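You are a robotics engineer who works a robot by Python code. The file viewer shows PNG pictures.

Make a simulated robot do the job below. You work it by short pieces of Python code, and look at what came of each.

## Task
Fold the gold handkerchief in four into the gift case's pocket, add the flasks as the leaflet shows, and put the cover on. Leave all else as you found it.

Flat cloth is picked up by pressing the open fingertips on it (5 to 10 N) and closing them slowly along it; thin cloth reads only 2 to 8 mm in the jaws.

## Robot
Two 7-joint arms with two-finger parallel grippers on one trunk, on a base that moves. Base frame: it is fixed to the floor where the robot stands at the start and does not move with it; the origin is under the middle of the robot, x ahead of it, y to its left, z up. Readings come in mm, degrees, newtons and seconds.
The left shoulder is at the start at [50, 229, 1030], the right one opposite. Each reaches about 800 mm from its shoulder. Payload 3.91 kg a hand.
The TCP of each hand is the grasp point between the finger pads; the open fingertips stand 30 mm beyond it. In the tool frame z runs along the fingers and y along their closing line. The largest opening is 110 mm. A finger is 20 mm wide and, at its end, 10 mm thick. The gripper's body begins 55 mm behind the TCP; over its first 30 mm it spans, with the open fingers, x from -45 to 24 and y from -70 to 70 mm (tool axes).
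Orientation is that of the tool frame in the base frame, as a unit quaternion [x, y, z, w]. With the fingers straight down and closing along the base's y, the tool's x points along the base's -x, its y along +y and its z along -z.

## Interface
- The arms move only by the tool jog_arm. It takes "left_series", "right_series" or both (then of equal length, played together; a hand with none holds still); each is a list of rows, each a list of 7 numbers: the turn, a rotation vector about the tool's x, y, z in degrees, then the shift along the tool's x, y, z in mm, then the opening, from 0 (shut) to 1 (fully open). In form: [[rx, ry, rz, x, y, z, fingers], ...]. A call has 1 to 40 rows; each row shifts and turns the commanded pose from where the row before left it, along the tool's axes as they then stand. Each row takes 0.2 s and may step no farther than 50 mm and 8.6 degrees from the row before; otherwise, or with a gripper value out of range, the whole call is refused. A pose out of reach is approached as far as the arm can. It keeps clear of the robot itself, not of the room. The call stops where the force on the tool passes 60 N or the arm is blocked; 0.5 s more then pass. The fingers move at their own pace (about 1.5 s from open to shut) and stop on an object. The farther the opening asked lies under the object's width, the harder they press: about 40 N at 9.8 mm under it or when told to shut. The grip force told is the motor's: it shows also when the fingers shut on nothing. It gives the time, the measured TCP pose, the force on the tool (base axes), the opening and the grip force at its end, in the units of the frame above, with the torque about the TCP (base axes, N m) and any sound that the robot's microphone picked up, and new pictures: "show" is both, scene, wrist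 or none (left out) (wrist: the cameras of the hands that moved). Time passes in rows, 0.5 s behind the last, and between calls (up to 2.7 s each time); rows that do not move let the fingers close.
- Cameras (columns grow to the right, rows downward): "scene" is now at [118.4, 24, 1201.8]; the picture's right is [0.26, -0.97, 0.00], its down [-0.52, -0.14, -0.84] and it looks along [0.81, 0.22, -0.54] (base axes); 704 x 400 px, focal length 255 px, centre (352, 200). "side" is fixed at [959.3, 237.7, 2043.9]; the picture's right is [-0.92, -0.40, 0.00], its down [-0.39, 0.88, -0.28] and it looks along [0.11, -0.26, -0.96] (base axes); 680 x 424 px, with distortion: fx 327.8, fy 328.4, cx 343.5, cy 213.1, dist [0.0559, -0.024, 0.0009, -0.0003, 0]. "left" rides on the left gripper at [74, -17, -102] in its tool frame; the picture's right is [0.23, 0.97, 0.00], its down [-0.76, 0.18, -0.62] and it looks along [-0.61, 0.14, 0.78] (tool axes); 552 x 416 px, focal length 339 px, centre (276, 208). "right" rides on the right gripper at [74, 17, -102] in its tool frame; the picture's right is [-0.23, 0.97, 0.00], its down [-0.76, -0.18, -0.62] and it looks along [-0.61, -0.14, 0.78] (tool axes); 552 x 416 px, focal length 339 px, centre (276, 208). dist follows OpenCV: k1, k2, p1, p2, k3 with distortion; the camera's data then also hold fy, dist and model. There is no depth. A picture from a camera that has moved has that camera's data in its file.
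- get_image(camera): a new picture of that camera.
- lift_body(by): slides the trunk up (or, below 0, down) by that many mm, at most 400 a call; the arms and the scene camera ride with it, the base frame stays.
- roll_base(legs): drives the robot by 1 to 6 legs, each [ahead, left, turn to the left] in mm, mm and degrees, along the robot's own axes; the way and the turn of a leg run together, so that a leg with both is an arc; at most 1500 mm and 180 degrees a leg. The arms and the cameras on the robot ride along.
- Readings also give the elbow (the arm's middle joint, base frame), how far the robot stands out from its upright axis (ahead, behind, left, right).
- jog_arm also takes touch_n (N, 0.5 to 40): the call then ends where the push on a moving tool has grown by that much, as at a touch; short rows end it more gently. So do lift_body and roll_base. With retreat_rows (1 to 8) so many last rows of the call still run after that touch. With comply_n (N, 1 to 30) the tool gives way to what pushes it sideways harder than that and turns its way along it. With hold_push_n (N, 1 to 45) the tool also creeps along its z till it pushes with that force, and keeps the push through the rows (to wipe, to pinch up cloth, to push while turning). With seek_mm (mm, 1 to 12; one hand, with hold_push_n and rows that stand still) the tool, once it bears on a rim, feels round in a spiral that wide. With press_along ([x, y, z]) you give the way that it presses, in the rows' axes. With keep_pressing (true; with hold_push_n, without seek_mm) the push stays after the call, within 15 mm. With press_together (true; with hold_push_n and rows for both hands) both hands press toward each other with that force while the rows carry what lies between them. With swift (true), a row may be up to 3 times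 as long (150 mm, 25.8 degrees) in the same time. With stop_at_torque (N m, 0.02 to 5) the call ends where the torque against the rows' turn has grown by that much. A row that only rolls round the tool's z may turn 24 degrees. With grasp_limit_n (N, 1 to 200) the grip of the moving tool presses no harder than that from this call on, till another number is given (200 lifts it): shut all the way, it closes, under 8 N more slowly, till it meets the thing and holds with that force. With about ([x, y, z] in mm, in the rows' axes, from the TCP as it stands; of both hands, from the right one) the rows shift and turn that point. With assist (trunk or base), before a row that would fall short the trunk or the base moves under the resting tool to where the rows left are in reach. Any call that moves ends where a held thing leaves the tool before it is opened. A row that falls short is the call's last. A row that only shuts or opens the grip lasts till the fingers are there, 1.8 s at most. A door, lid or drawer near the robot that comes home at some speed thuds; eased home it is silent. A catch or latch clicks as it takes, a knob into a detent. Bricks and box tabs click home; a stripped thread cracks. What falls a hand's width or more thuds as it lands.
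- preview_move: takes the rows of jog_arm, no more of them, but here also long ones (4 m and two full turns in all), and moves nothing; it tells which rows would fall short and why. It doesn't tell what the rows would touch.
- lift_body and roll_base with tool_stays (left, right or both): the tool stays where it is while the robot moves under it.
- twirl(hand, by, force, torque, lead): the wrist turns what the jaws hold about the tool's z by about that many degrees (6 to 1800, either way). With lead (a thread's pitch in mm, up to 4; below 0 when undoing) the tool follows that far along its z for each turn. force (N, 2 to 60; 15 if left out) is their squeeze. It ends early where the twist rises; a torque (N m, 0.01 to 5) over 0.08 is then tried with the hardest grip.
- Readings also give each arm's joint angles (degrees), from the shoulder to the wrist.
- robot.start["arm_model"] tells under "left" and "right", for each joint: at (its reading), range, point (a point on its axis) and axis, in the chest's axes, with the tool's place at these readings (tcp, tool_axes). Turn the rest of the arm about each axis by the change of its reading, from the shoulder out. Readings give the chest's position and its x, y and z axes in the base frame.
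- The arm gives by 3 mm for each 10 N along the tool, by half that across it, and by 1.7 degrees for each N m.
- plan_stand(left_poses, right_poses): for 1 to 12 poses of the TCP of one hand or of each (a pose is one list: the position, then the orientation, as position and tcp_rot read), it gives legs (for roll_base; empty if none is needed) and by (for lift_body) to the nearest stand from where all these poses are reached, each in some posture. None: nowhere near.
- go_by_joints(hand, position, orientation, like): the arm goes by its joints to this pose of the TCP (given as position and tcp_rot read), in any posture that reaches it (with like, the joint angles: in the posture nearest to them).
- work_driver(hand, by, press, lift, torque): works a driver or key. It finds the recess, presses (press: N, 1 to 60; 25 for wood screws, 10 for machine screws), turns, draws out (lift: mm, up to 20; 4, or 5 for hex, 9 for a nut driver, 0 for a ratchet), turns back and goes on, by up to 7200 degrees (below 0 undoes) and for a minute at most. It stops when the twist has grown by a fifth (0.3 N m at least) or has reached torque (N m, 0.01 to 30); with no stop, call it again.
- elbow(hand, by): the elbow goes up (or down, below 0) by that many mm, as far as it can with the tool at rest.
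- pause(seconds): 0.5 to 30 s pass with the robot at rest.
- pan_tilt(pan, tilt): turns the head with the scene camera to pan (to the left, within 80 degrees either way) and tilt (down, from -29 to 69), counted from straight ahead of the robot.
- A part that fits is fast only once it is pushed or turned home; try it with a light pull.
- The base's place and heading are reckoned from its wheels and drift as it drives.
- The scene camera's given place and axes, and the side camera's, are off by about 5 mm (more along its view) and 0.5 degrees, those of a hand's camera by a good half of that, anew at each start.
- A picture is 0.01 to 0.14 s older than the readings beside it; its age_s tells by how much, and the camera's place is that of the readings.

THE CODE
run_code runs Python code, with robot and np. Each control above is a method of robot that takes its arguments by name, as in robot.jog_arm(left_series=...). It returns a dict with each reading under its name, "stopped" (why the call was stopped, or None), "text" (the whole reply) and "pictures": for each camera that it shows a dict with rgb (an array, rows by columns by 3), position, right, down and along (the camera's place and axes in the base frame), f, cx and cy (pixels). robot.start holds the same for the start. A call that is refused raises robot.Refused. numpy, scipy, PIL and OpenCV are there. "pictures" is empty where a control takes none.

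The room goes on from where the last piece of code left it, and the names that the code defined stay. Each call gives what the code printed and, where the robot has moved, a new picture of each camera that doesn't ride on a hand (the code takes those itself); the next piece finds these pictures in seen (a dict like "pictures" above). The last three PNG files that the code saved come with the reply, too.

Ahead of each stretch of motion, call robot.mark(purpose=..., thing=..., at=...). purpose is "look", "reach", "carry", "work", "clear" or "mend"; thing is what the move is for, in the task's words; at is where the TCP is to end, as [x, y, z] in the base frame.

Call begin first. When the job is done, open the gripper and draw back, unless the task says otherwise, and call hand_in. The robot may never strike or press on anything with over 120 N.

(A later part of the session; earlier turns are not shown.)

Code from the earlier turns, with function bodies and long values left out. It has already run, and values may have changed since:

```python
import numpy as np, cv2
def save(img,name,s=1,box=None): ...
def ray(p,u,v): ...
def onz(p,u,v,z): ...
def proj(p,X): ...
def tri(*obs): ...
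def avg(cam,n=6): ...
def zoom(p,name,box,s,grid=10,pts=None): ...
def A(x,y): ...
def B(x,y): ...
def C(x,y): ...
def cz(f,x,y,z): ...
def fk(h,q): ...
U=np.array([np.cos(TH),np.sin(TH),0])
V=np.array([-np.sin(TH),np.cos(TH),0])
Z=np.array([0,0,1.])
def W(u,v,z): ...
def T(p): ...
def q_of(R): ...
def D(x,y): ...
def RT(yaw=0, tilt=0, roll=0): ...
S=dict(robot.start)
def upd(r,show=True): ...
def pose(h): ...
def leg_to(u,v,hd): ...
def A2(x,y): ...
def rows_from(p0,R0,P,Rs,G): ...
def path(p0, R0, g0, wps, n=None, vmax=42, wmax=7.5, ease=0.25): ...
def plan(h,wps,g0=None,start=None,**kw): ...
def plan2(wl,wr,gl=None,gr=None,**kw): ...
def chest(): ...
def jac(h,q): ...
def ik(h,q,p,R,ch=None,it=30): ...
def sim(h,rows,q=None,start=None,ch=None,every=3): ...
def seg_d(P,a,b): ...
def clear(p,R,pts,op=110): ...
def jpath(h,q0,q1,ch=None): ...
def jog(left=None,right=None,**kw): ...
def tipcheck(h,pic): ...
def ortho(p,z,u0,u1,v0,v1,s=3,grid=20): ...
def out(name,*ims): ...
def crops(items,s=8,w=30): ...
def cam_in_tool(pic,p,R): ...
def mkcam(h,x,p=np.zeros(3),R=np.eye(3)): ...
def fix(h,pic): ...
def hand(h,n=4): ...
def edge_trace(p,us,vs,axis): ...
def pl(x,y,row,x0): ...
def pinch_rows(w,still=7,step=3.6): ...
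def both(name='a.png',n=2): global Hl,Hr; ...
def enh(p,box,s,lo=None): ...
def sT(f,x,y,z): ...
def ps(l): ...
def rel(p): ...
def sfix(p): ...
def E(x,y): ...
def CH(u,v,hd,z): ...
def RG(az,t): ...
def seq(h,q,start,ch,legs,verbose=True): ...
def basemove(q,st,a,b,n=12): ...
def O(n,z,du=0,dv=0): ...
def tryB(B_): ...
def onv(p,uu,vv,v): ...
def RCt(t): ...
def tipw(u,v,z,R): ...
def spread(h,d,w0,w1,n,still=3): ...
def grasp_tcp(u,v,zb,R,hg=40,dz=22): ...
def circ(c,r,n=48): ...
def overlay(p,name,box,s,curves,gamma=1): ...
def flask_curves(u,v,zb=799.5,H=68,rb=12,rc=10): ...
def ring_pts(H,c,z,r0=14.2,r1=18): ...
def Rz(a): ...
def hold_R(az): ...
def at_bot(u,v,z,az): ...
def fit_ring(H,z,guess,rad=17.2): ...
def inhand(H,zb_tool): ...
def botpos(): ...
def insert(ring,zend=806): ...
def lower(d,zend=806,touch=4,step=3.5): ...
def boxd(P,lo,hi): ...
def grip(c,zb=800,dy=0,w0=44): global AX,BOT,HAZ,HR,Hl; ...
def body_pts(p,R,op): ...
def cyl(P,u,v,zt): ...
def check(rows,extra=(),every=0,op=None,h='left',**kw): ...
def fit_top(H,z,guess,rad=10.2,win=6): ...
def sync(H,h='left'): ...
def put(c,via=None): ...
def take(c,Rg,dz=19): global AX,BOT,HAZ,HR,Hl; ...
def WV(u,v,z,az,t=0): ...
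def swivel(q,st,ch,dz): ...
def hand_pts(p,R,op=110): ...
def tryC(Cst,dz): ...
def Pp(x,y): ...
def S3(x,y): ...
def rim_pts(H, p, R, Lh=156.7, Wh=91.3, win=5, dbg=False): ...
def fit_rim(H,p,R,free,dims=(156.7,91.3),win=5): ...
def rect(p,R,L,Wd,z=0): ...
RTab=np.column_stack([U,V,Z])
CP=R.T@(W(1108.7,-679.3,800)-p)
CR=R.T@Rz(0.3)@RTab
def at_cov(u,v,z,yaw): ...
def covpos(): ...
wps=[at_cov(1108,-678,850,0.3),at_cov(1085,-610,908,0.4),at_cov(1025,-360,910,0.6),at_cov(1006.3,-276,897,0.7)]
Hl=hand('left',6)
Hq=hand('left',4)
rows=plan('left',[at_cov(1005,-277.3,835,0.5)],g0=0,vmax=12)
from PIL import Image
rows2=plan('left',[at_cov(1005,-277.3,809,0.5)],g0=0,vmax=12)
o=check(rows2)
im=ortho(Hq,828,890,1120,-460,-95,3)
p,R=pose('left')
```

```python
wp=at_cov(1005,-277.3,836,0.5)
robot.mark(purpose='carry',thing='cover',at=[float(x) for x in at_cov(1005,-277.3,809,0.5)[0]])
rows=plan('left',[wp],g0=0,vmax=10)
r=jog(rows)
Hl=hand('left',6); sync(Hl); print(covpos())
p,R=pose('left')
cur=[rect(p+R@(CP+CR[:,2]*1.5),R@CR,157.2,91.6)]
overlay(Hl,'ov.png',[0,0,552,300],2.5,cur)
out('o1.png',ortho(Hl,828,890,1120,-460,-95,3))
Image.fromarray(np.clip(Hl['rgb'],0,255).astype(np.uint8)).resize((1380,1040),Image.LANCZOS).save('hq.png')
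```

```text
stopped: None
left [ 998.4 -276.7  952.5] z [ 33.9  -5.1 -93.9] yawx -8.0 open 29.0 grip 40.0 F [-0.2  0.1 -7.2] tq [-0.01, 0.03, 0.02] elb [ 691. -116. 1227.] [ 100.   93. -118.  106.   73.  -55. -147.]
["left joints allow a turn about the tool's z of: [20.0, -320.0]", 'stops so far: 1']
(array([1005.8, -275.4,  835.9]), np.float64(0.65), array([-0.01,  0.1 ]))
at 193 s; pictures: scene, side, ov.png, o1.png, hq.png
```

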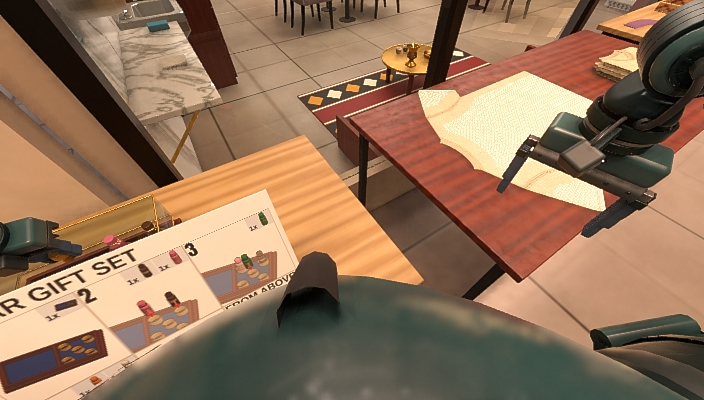

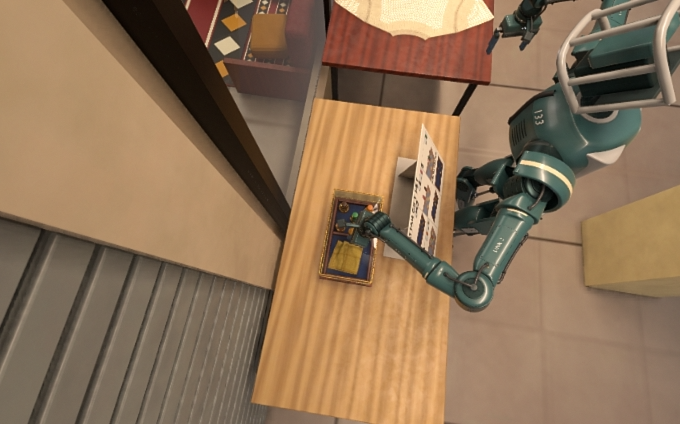

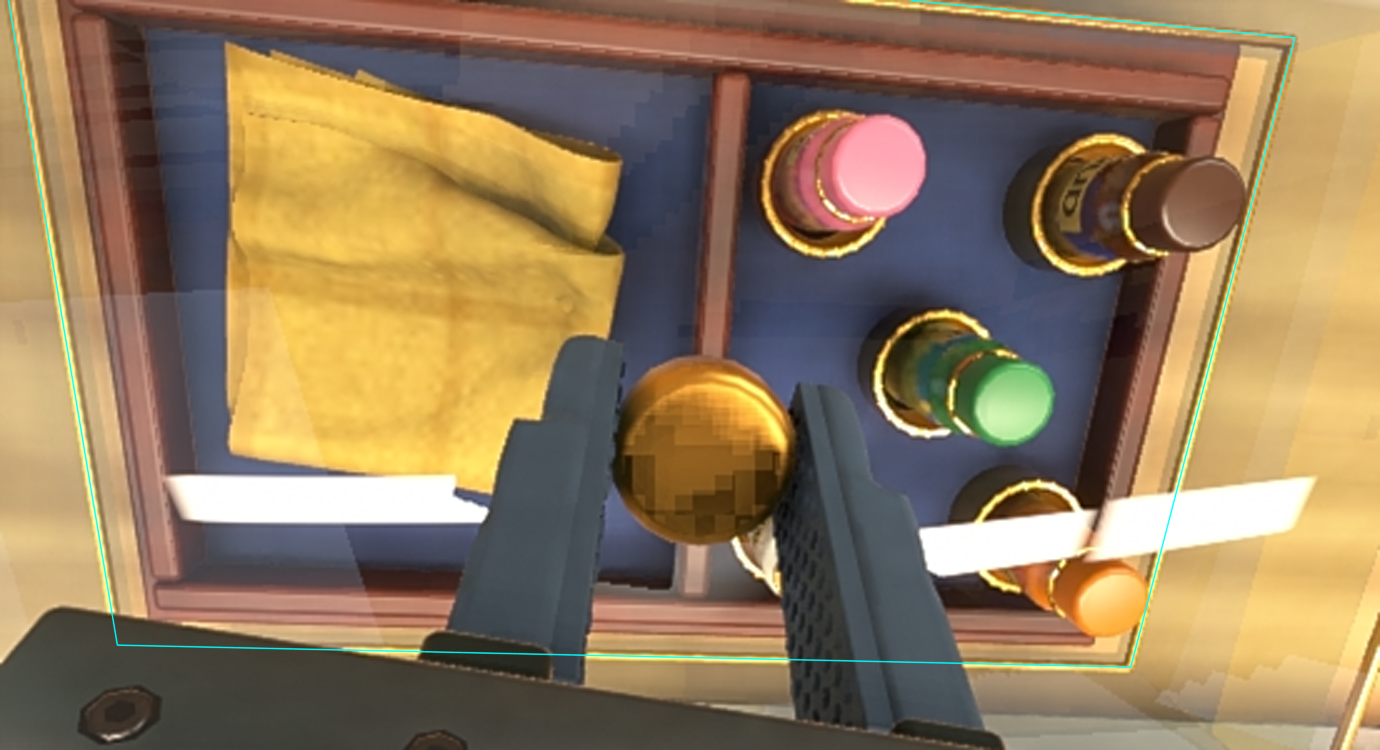

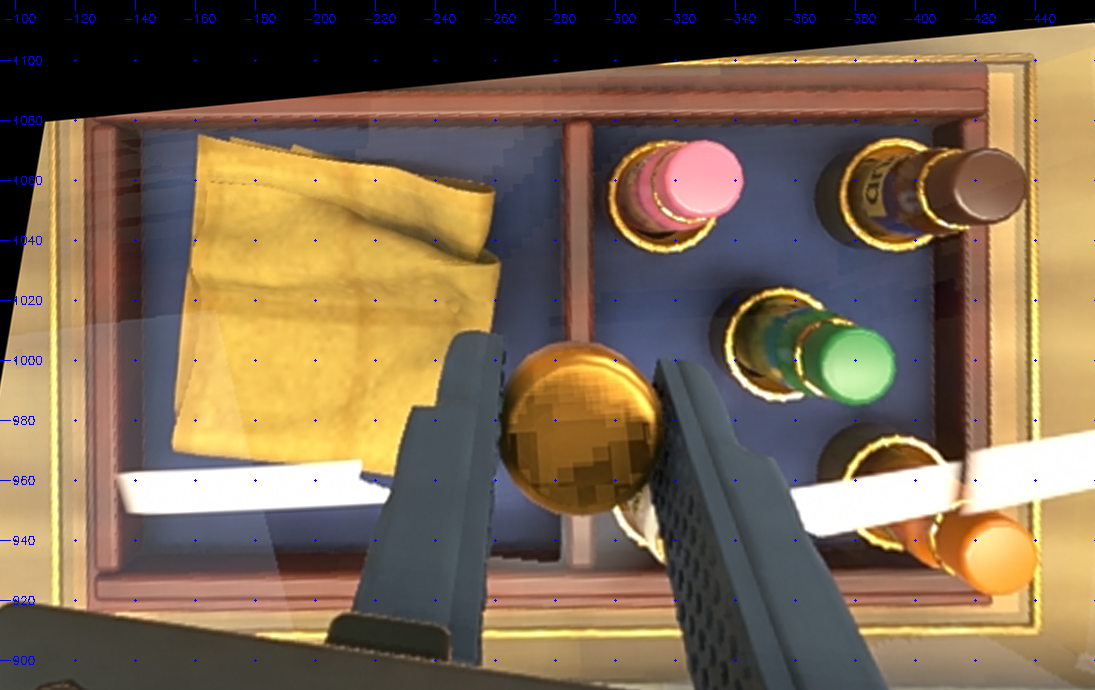

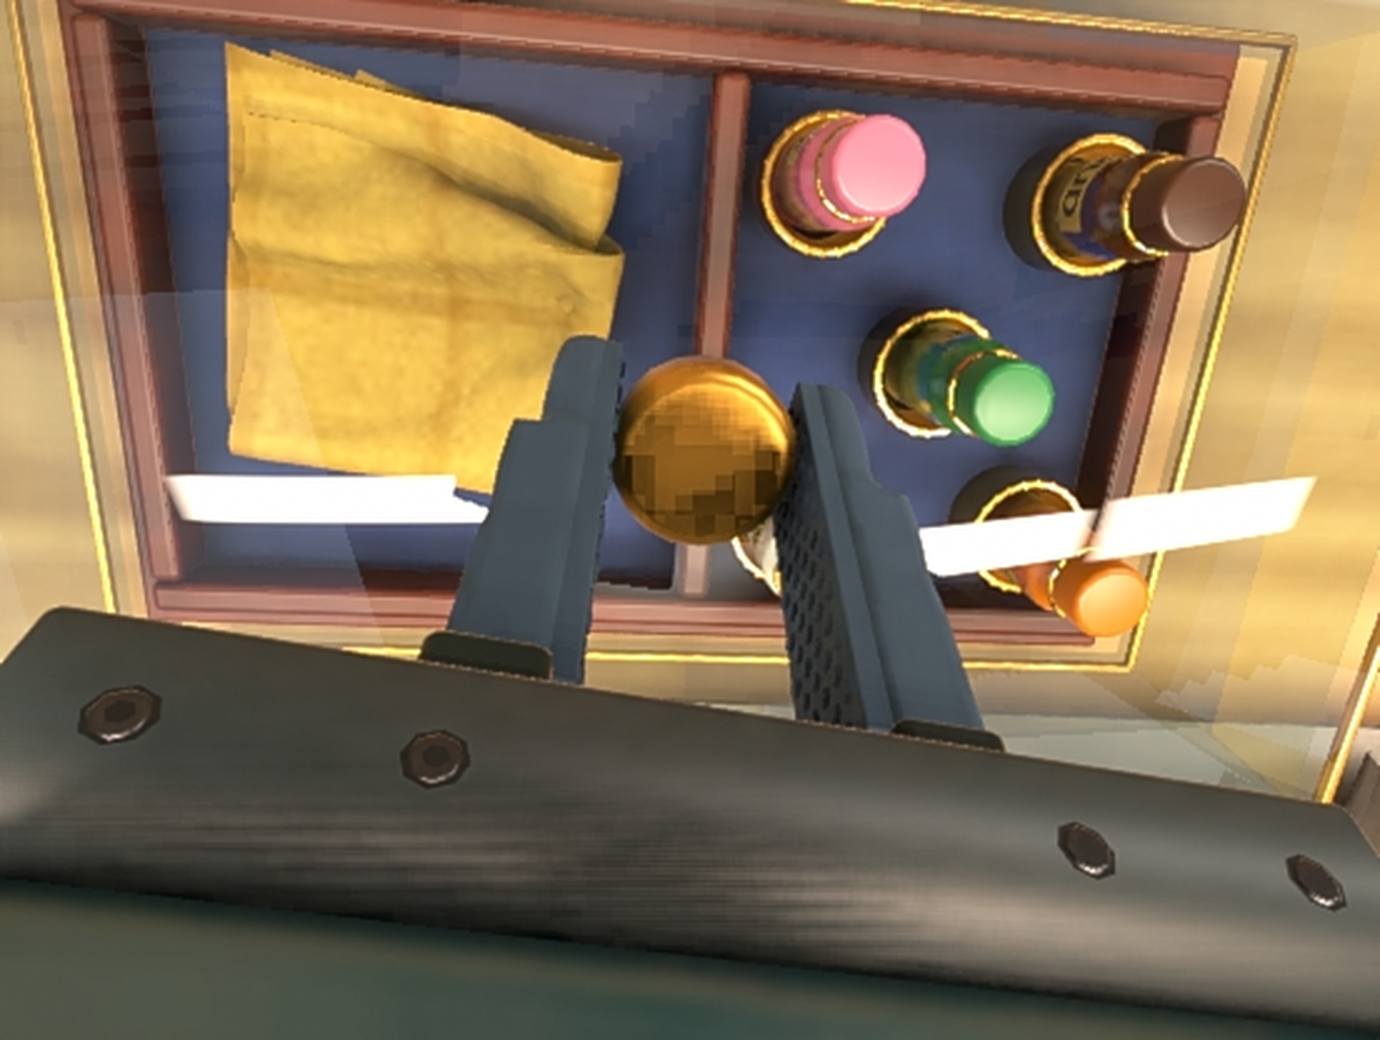

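```python
p,R=pose('left')
d1=R.T@(-0.6*U-4*Z); d=R.T@(-4*Z); d2=R.T@(-2*Z)
rows=[[0,0,0,*d1,0]]+[[0,0,0,*d,0]]*5+[[0,0,0,*d2,0]]*5
rows=[[float(x) for x in r_] for r_ in rows]
r=jog(rows,touch_n=7)
print(r['text'][-900:])
Hm=hand('left',6); sync(Hm); print(covpos())
p,R=pose('left')
cur=[rect(p+R@(CP+CR[:,2]*1.5),R@CR,157.2,91.6)]
overlay(Hm,'ov.png',[0,0,552,300],2.5,cur)
out('o1.png',ortho(Hm,810,890,1120,-460,-95,3))
```

```text
stopped: stopped in row 9 (left hand): the force on the tool changed by as much as was asked; the commanded pose now lies on the row's line, as far along as the tool got
left [ 997.8 -275.9  928.3] z [ 34.   -4.9 -93.9] yawx -8.0 open 29.0 grip 40.0 F [-0.4 -0.5 -5.4] tq [0.04, -0.07, -0.05] elb [ 699. -118. 1223.] [  96.   92. -120.  104.   72.  -50. -145.]
["left joints allow a turn about the tool's z of: [20.0, -310.0]", 'stops so far: 1', "stopped in row 9 (left hand): the force on the tool changed by as much as was asked; the commanded pose now lies on the row's line, as far along as the tool got"]
5, -119.7, 103.9, 71.7, -50.2, -145.1]
left_elbow: [706.4, 57.4, 1223.3]
right_position: [804.6, -825.5, 1095.4]
right_tcp_rot: [0.491, 0.871, 0.002, -0.001]
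right_ft_force: [0.5, -0.3, 0.0]
right_torque: [-0.01, 0.0, 0.04]
right_opening: 108.4
right_grip_force: 0.0
right_joint angles: [84.9, 86.5, -72.0, 137.4, -80.4, 98.8, -78.1]
right_elbow: [574.0, -1012.7, 1236.2]
left joints allow a turn about the tool's z of: [20.0, -310.0]
trunk travel left (down, up): [-453.0, 50.0]
robot x, y, heading: [565.6, -469.3, -8.5]
stands out: [447.0, 295.0, 593.0, 600.0]
chest position: [567.3, -467.1, 1232.7]
chest axes: [[0.9889, -0.1488, -0.0003], [0.1488, 0.9889, -0.0003], [0.0003, 0.0003, 1.0]]
head pan, tilt: [-8.0, 51.9]
stops so far: 1
stopped in row 9 (left hand): the force on the tool changed by as much as was asked; the commanded pose now lies on the row's line, as far along as the tool got
(array([1005.6, -274.2,  813.6]), np.float64(0.63), array([-0.13,  0.02]))
at 195 s; pictures: scene, side, ov.png, o1.png
```

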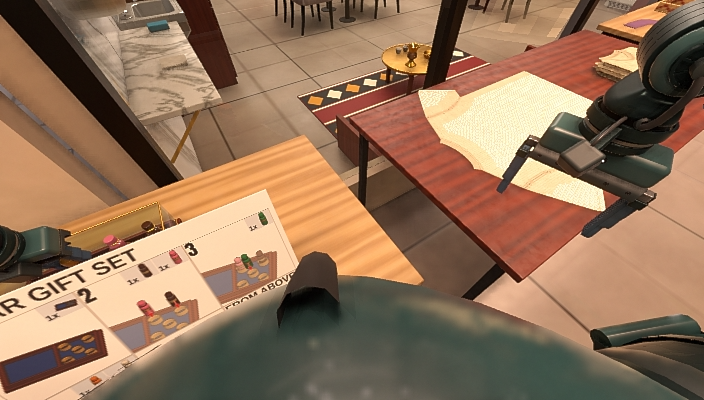

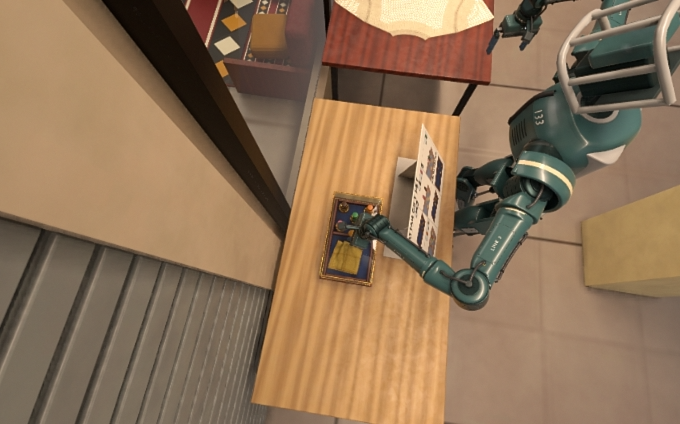

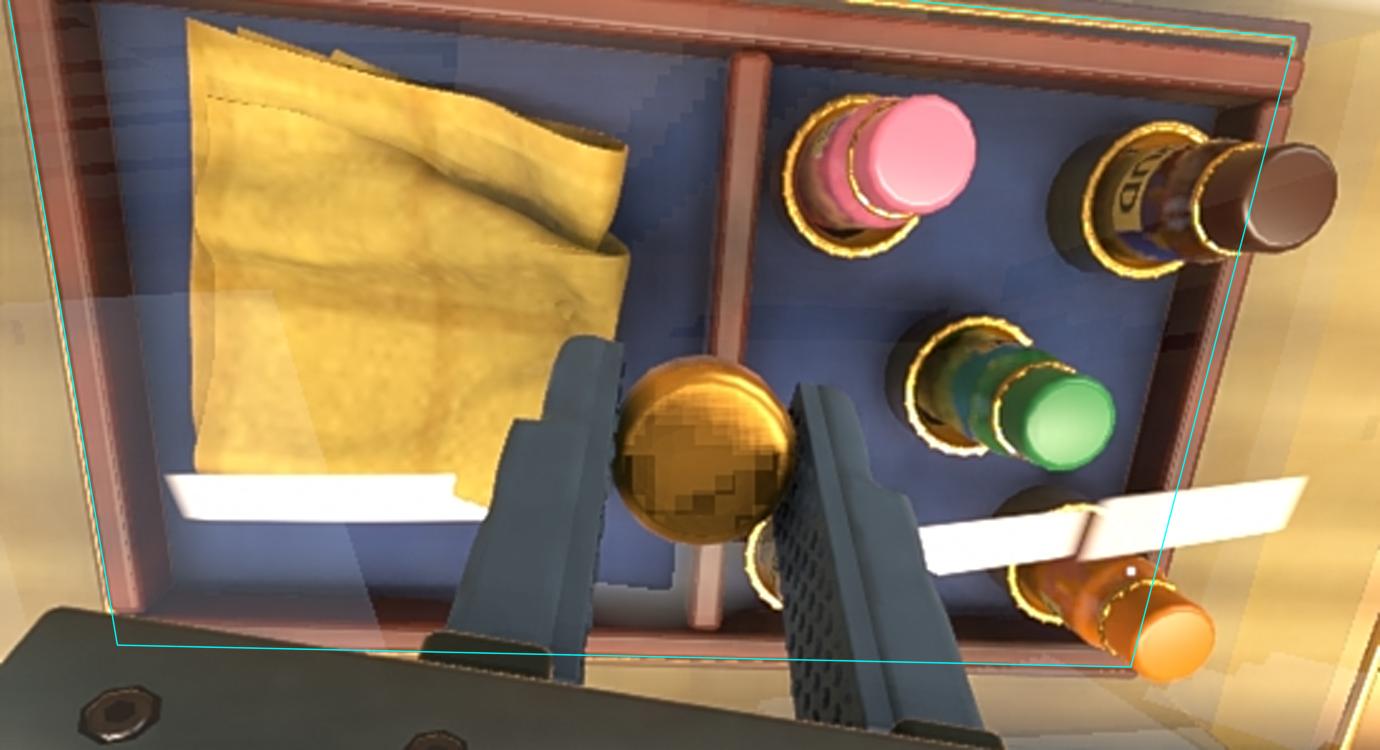

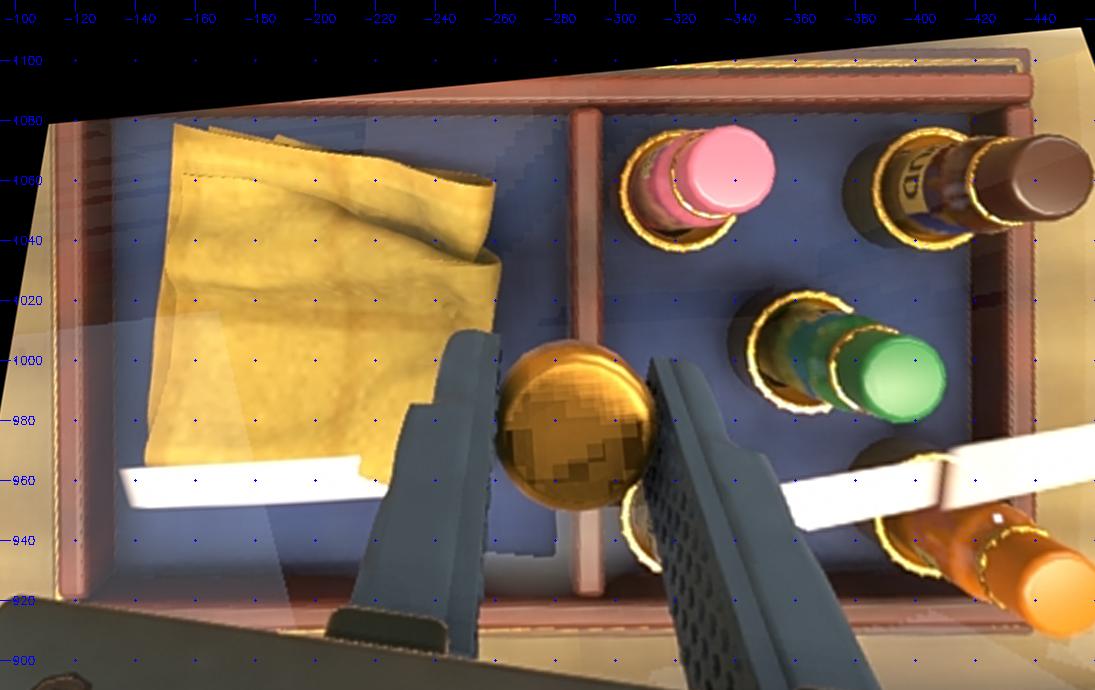

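```python
p,R=pose('left')
robot.mark(purpose='work',thing='cover',at=[float(x) for x in p-1.5*Z])
d=R.T@(-1.5*Z)
rows=[[0,0,0,*[float(x) for x in d],0]]*2+[[0,0,0,0,0,0,0]]*2
r=jog(rows)
Hn=hand('left',6); sync(Hn); print(covpos())
p,R=pose('left')
cur=[rect(p+R@(CP+CR[:,2]*1.5),R@CR,157.2,91.6)]
overlay(Hn,'ov.png',[0,0,552,300],2.5,cur)
```

```text
stopped: None
left [ 997.9 -275.8  928.3] z [ 34.   -4.9 -93.9] yawx -8.0 open 29.0 grip 39.7 F [-0.8  1.2  0.4] tq [-0.01, 0.02, -0.05] elb [ 699. -118. 1223.] [  96.   91. -120.  104.   72.  -50. -145.]
["left joints allow a turn about the tool's z of: [20.0, -310.0]", 'stops so far: 1']
(array([1005.6, -274.2,  813.6]), np.float64(0.62), array([-0.14,  0.03]))
at 196 s; pictures: scene, side, ov.png
```

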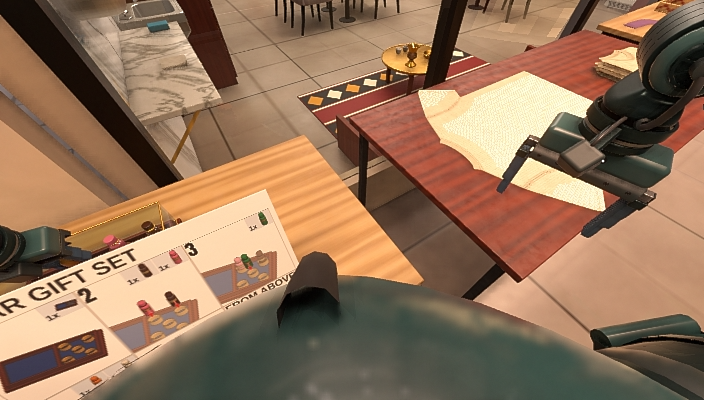

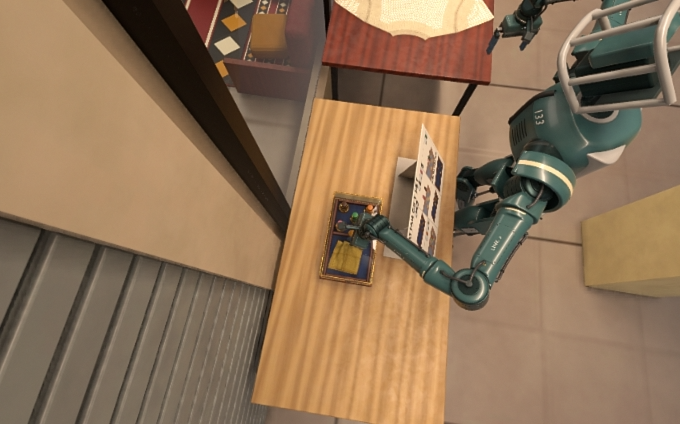

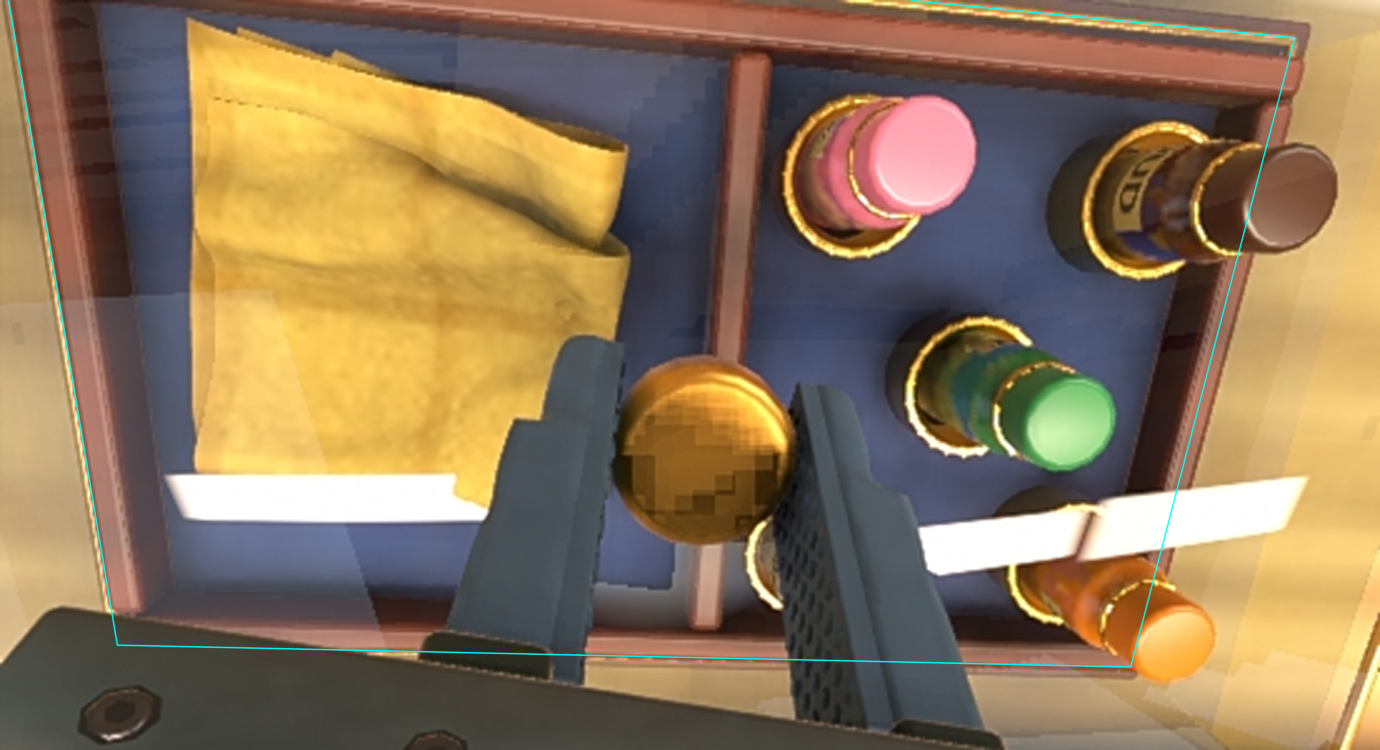

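```python
p,R=pose('left')
d=R.T@(-2*Z)
rows=[[0,0,0,*[float(x) for x in d],0]]*2+[[0,0,0,0,0,0,0]]*2
r=jog(rows)
Ho=hand('left',6); sync(Ho); print(covpos())
p,R=pose('left')
cur=[rect(p+R@(CP+CR[:,2]*1.5),R@CR,157.2,91.6)]
overlay(Ho,'ov.png',[0,0,552,300],2.5,cur)
# plan the release and withdrawal (nothing moves here)
print(T(p), S['left_opening'])
```

```text
stopped: None
left [ 997.9 -275.9  928.2] z [ 34.   -4.9 -93.9] yawx -8.0 open 29.0 grip 39.7 F [-1.9  1.6  8.1] tq [-0.03, 0.15, -0.05] elb [ 699. -118. 1223.] [  96.   91. -120.  104.   72.  -50. -145.]
["left joints allow a turn about the tool's z of: [20.0, -310.0]", 'stops so far: 1']
(array([1005.2, -275.7,  811.7]), np.float64(0.69), array([-0.23,  0.03]))
[ 998.7 -274.5  929.4] 29.0
at 197 s; pictures: scene, side, ov.png
```

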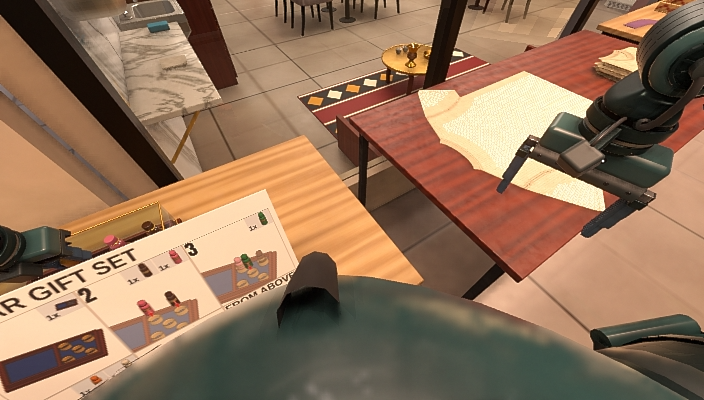

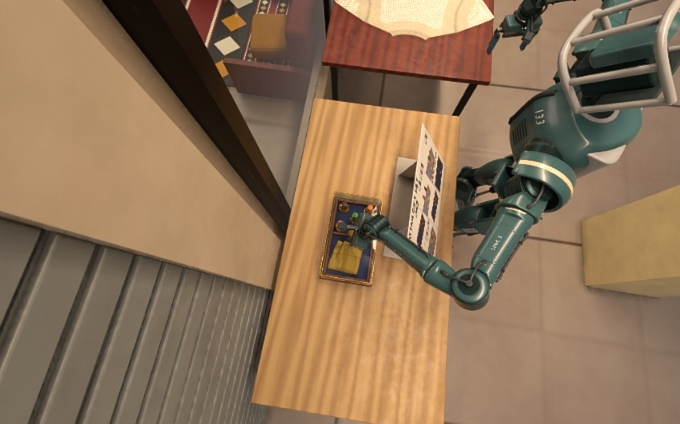

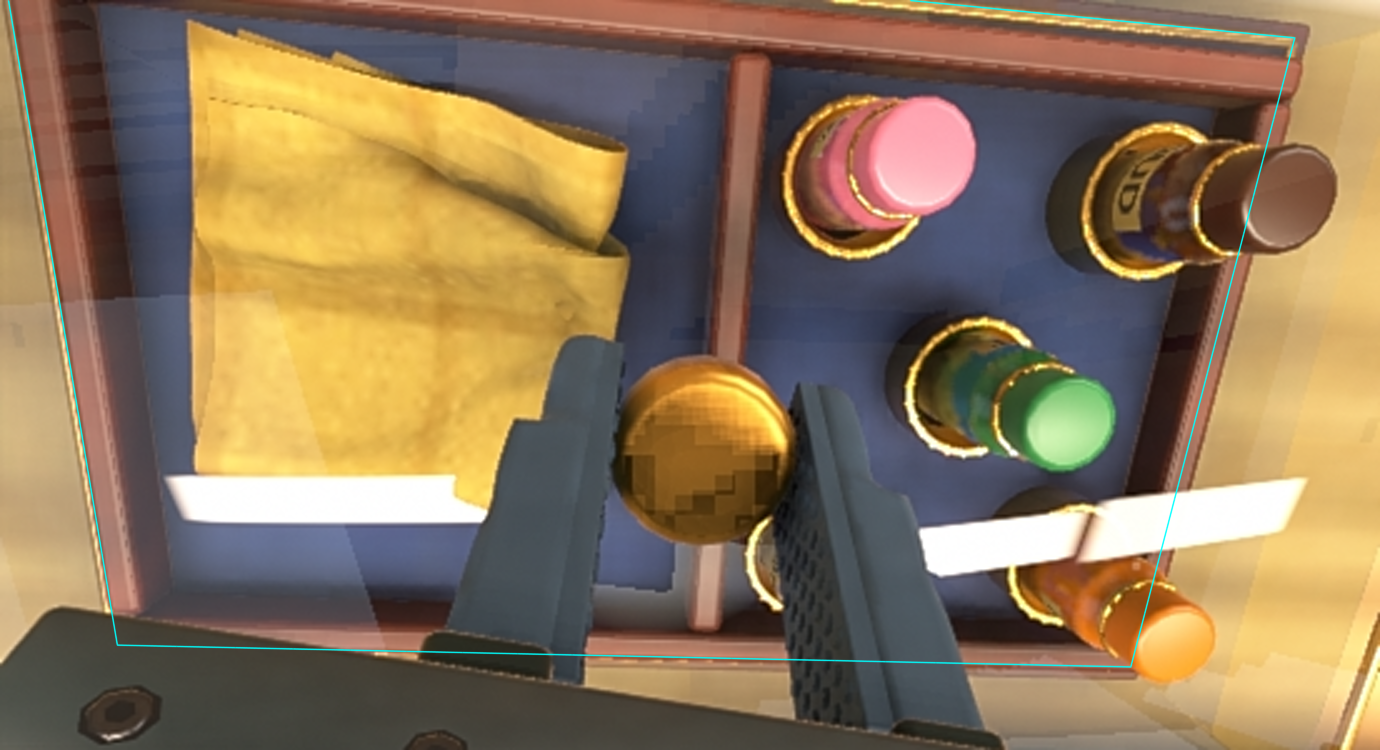

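```python
p,R=pose('left')
pu=T(p)
wps=[(p+50*Z,R,65),(W(pu[0]-10,pu[1]+35,pu[2]+110),R,90),(W(pu[0]-45,pu[1]+170,pu[2]+150),R,110)]
ret=plan('left',wps,g0=60,vmax=35)
print(np.round(ret,1))
o=check(ret)
pv=robot.preview_move(left_series=[[float(x) for x in r_] for r_ in ret]); print(pv['text'][:600])
```

```text
[[  0.    0.    0.    5.    0.  -13.6   0.6]
 [  0.    0.    0.    9.3   0.  -25.2   0.6]
 [  0.    0.    0.    9.2  -7.4 -34.6   0.7]
 [  0.    0.    0.    1.1 -22.1 -31.6   0.8]
 [  0.    0.    0.   -4.1 -23.9 -18.7   0.9]
 [  0.    0.    0.   -6.9 -29.3 -16.8   0.9]
 [  0.    0.    0.  -10.1 -34.6 -13.9   0.9]
 [  0.    0.    0.   -9.8 -28.7  -7.4   1. ]
 [  0.    0.    0.   -5.9 -15.8  -2.7   1. ]]
9 {'upper': 172, 'fore': 37, 'wrist': 52, 'hand': 72} q [  95.  113.  -88.   95.   90.  -76. -172.] elb [ 590.  -91. 1225.] err 0.2
left hand would fall short: row 7, 8, 9 (row 7: joint 7 at its end (1 is at the shoulder); short by 7.0 mm and 0.0 degrees; another posture of the arm reaches the last pose; with assist the robot looks for a place from which the rows are in reach)
at 197 s; pictures: scene, side
```

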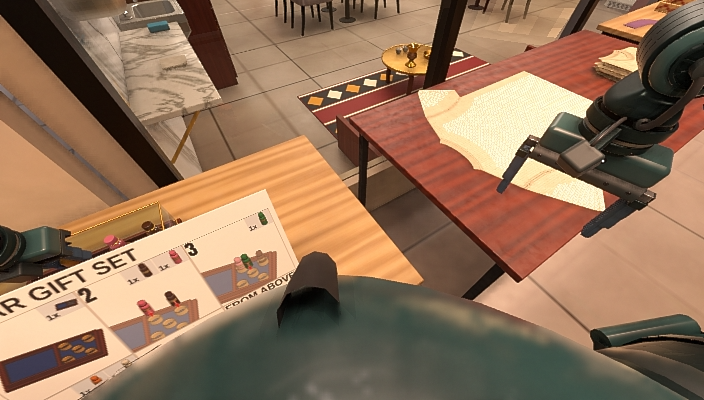

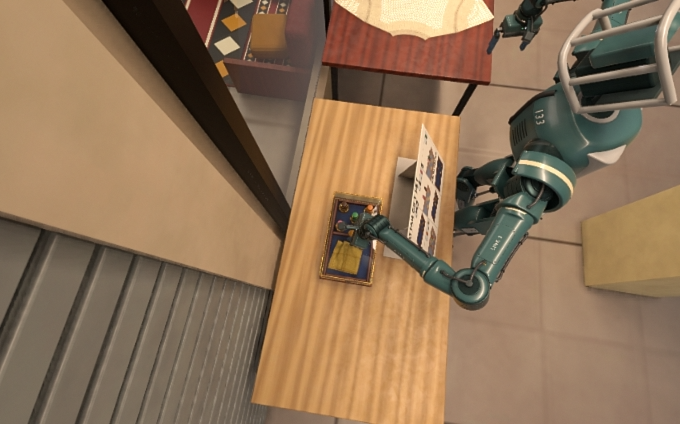

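```python
for yaw in (20,-20,30):
    wps=[(p+50*Z,R,65),(W(pu[0]-10,pu[1]+35,pu[2]+110),Rz(yaw*0.3)@R,90),(W(pu[0]-45,pu[1]+160,pu[2]+150),Rz(yaw)@R,110)]
    ret=plan('left',wps,g0=60,vmax=35)
    print(yaw); o=check(ret)
    pv=robot.preview_move(left_series=[[float(x) for x in r_] for r_ in ret]); print(pv['text'][:300])
```

```text
20
9 {'upper': 172, 'fore': 37, 'wrist': 52, 'hand': 73} q [ 109.  113.  -97.  100.   77.  -83. -158.] elb [ 597.  -94. 1197.] err 0.0
every row is in reach
-20
9 {'upper': 172, 'fore': 37, 'wrist': 52, 'hand': 71} q [ 114.  112.  -99.   91.   90.  -86. -172.] elb [ 603.  -95. 1189.] err 0.6
left hand would fall short: row 6, 7, 8, 9 (row 6: joint 7 at its end (1 is at the shoulder); short by 29.0 mm and 3.0 degrees; another posture of the arm reaches the last pose; with assist the robot looks for a place from which the rows are in reach)
30
9 {'upper': 172, 'fore': 37, 'wrist': 52, 'hand': 73} q [ 109.  112.  -97.  102.   74.  -85. -146.] elb [ 601.  -94. 1198.] err 0.0
every row is in reach
at 197 s; pictures: scene, side
```

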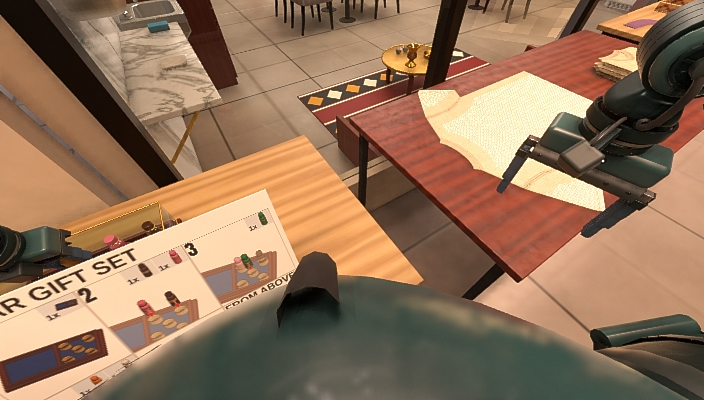

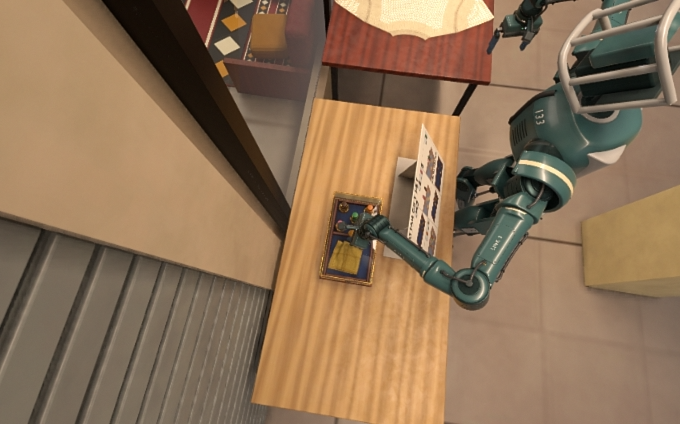

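```python
yaw=20
wps=[(p+50*Z,R,65),(W(pu[0]-10,pu[1]+35,pu[2]+110),Rz(yaw*0.3)@R,90),(W(pu[0]-45,pu[1]+160,pu[2]+150),Rz(yaw)@R,110)]
ret=plan('left',wps,g0=60,vmax=35)
robot.mark(purpose='clear',thing='cover',at=[float(x) for x in wps[-1][0]])
d=R.T@(4*Z)
rows=[[0,0,0,*[float(x) for x in d],0],[0,0,0,0,0,0,60/110]]+[[float(x) for x in r_] for r_ in ret]
r=jog(rows)
print([l for l in r['text'].split('\n') if 'sound' in l.lower() or 'heard' in l.lower()])
Hf=hand('left',6)
Image.fromarray(np.clip(Hf['rgb'],0,255).astype(np.uint8)).resize((1380,1040),Image.LANCZOS).save('hq.png')
Sd=avg('side',8)
zoom(Sd,'sd.png',[290,100,480,310],5,0)
```

```text
stopped: None
left [ 954.2 -117.5 1075.1] z [ 34.    7.4 -93.7] yawx 11.8 open 108.3 grip 0.1 F [0.3 0.  0.3] tq [0.0, 0.0, 0.0] elb [ 599.  -92. 1200.] [ 109.  113.  -98.  101.   77.  -82. -157.]
["left joints allow a turn about the tool's z of: [10.0, -330.0]", 'stops so far: 1']
[]
at 200 s; pictures: scene, side, hq.png, sd.png
```

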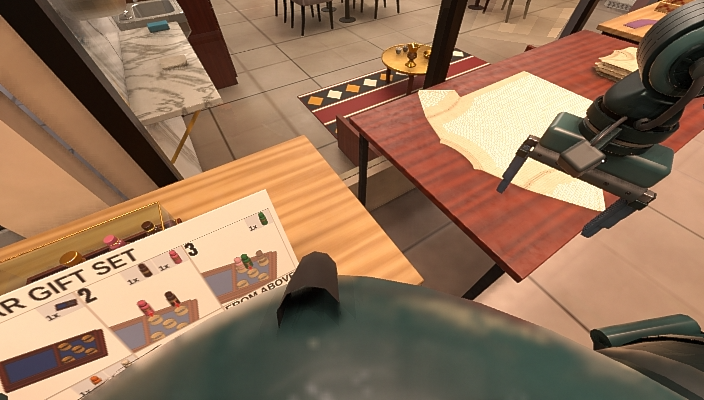

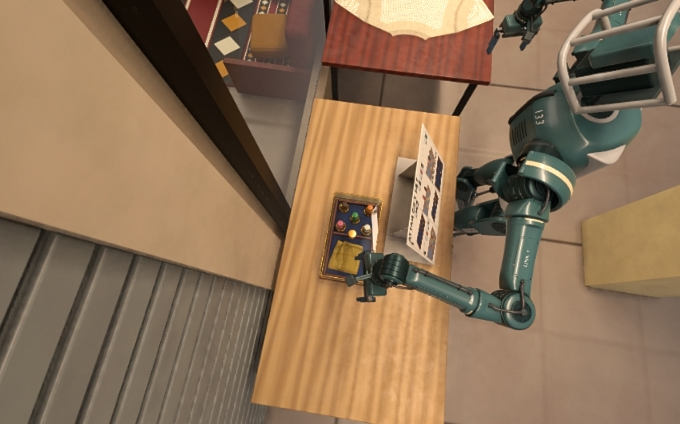

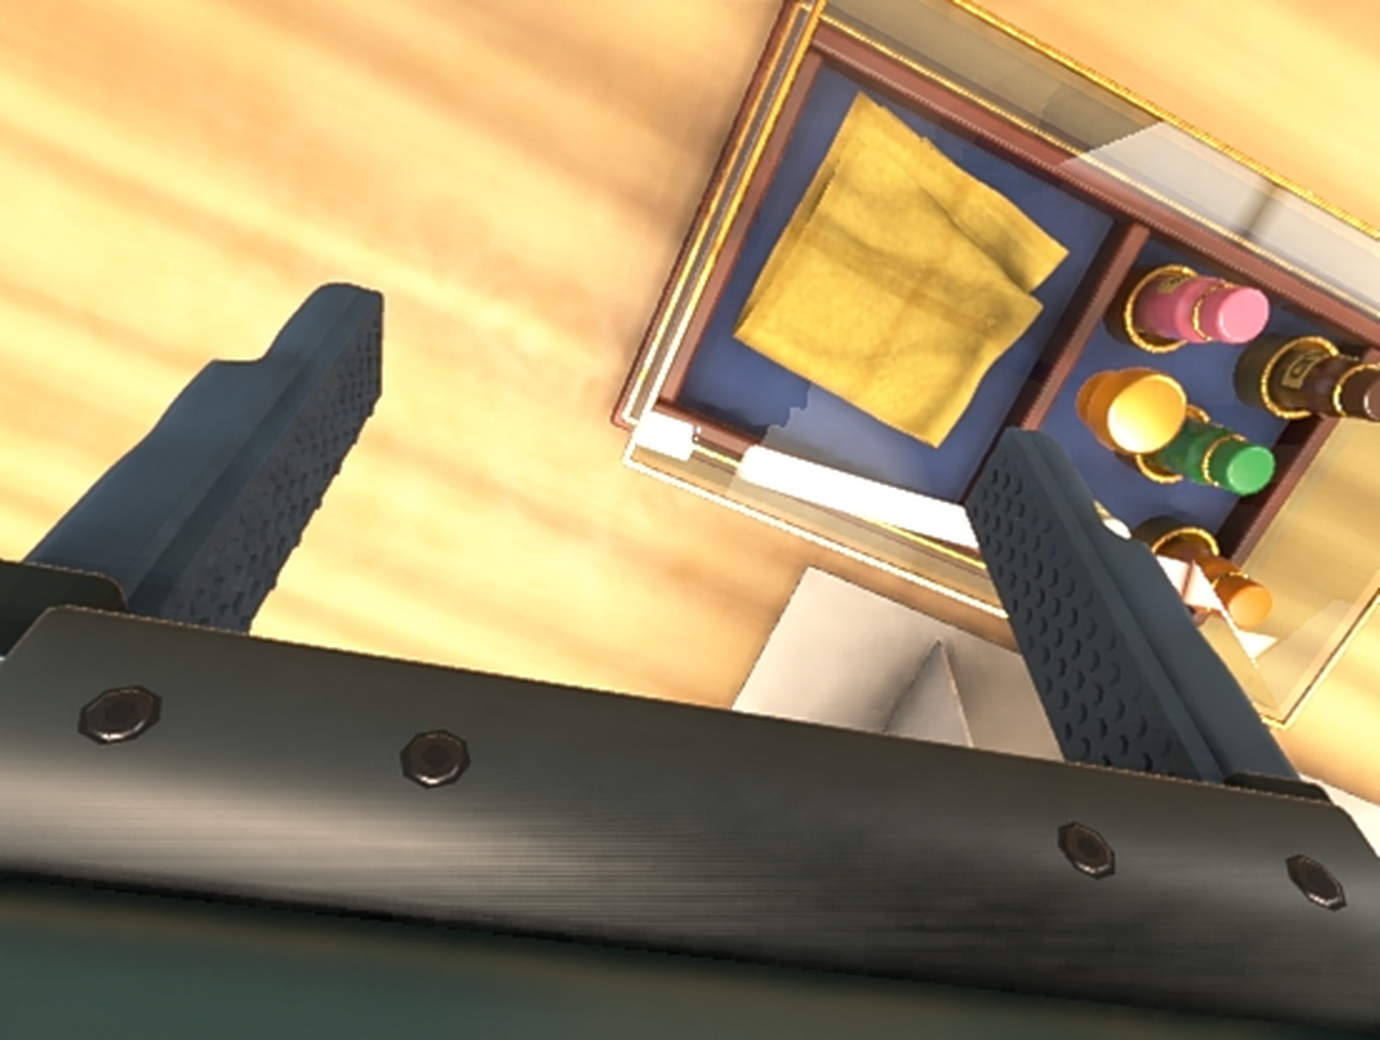

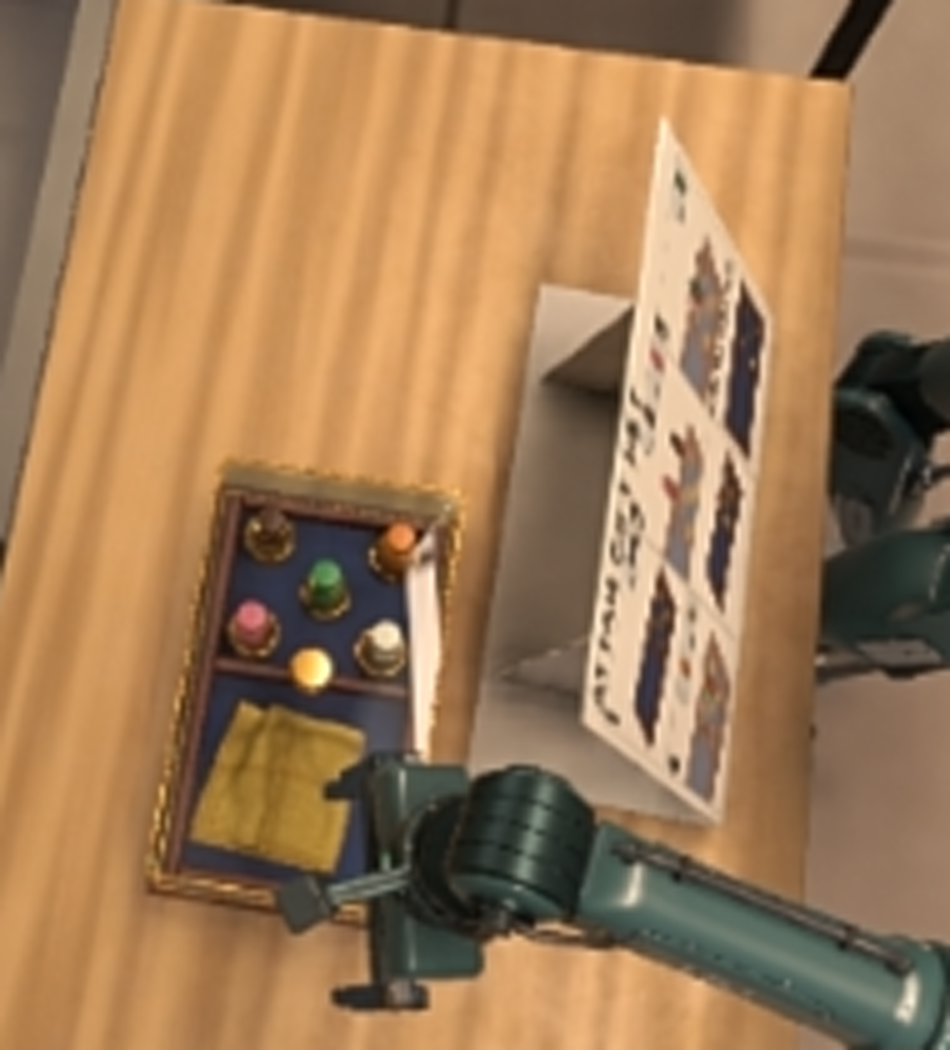

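```python
a=robot.start['pictures']['side']['rgb']; b=np.clip(Sd['rgb'],0,255).astype(np.uint8)
box=(230,0,560,424)
A=cv2.resize(a[box[1]:box[3],box[0]:box[2]],None,fx=2.2,fy=2.2,interpolation=cv2.INTER_CUBIC)
B=cv2.resize(b[box[1]:box[3],box[0]:box[2]],None,fx=2.2,fy=2.2,interpolation=cv2.INTER_CUBIC)
out('cmp.png',A,B)
out('o1.png',ortho(Hf,812,890,1120,-330,-95,4))
```

```text
at 200 s; pictures: cmp.png, o1.png
```

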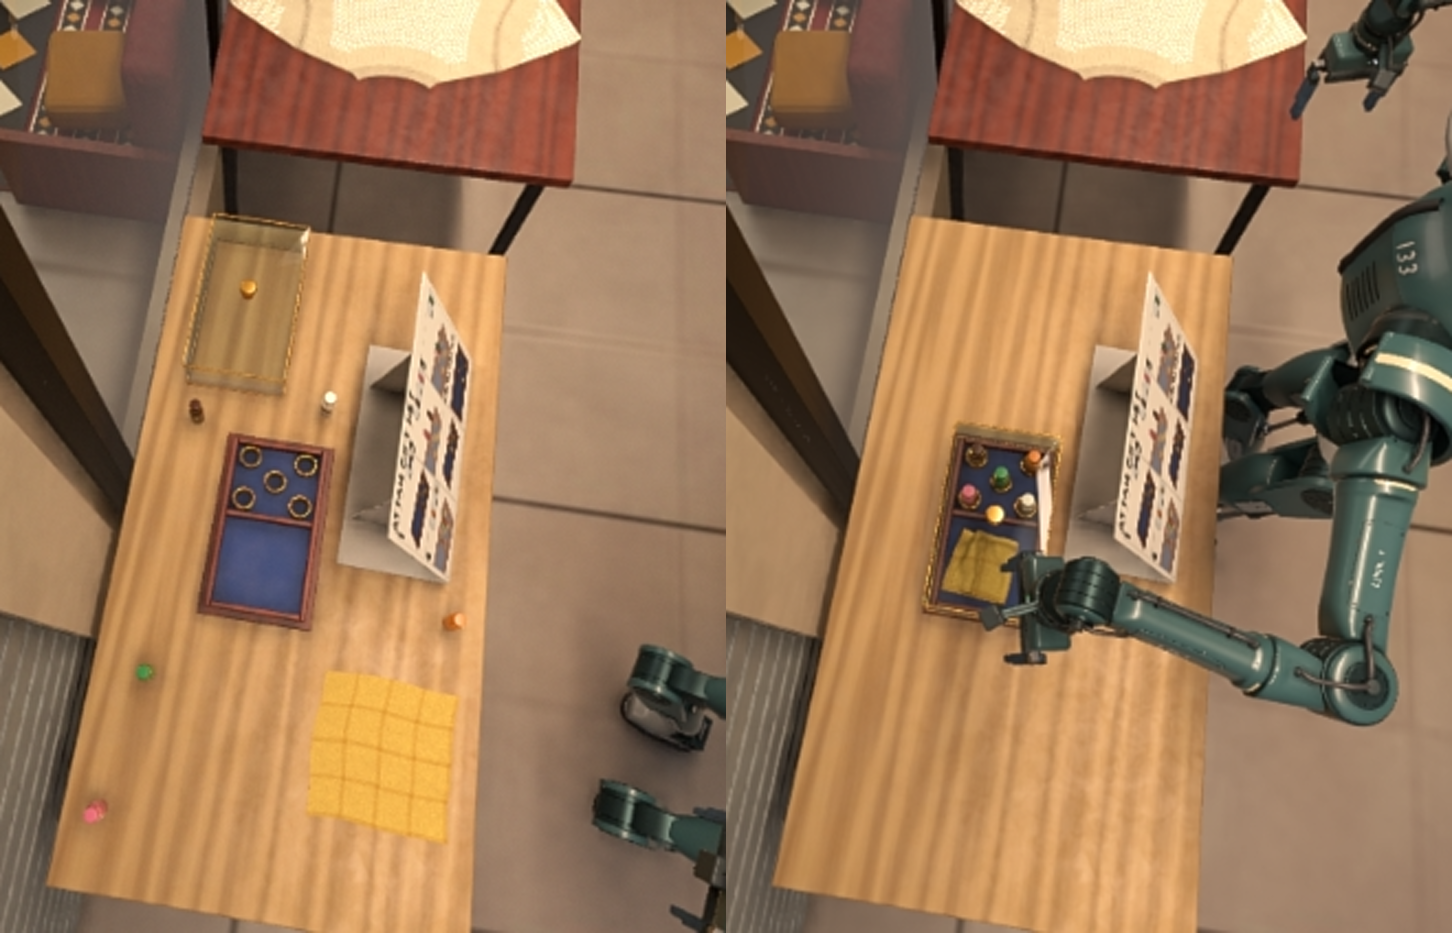

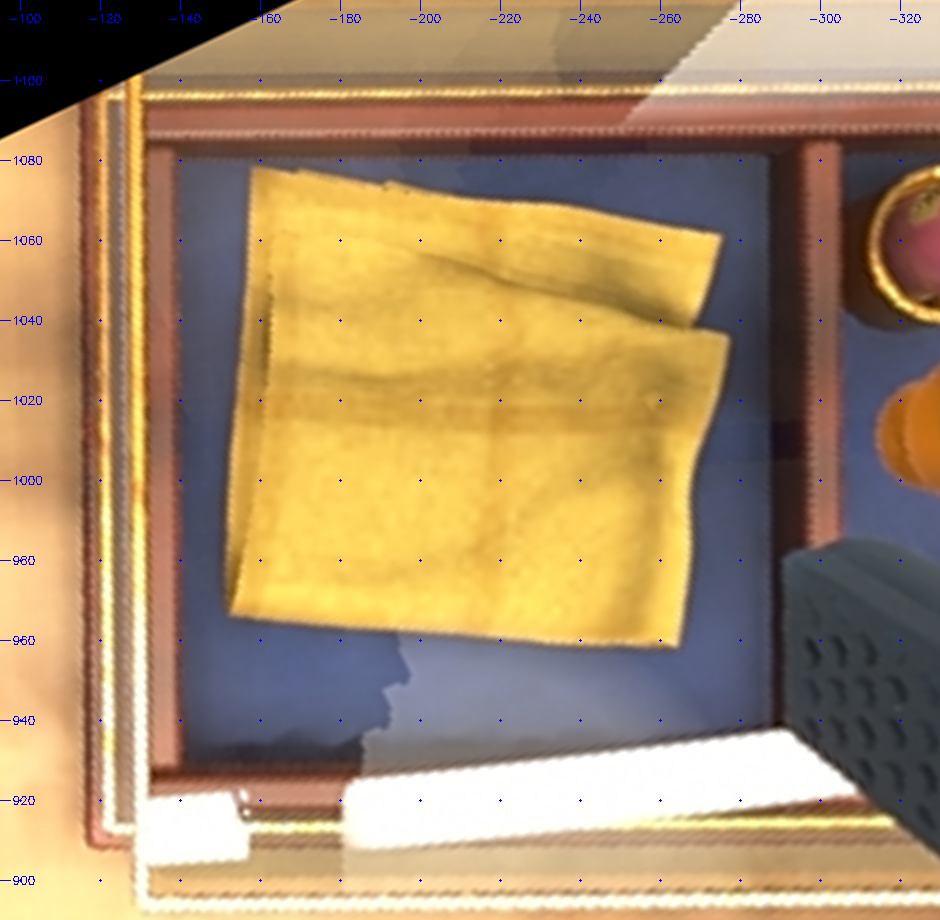

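Request:
hand_in()

```text
Handed in.
```

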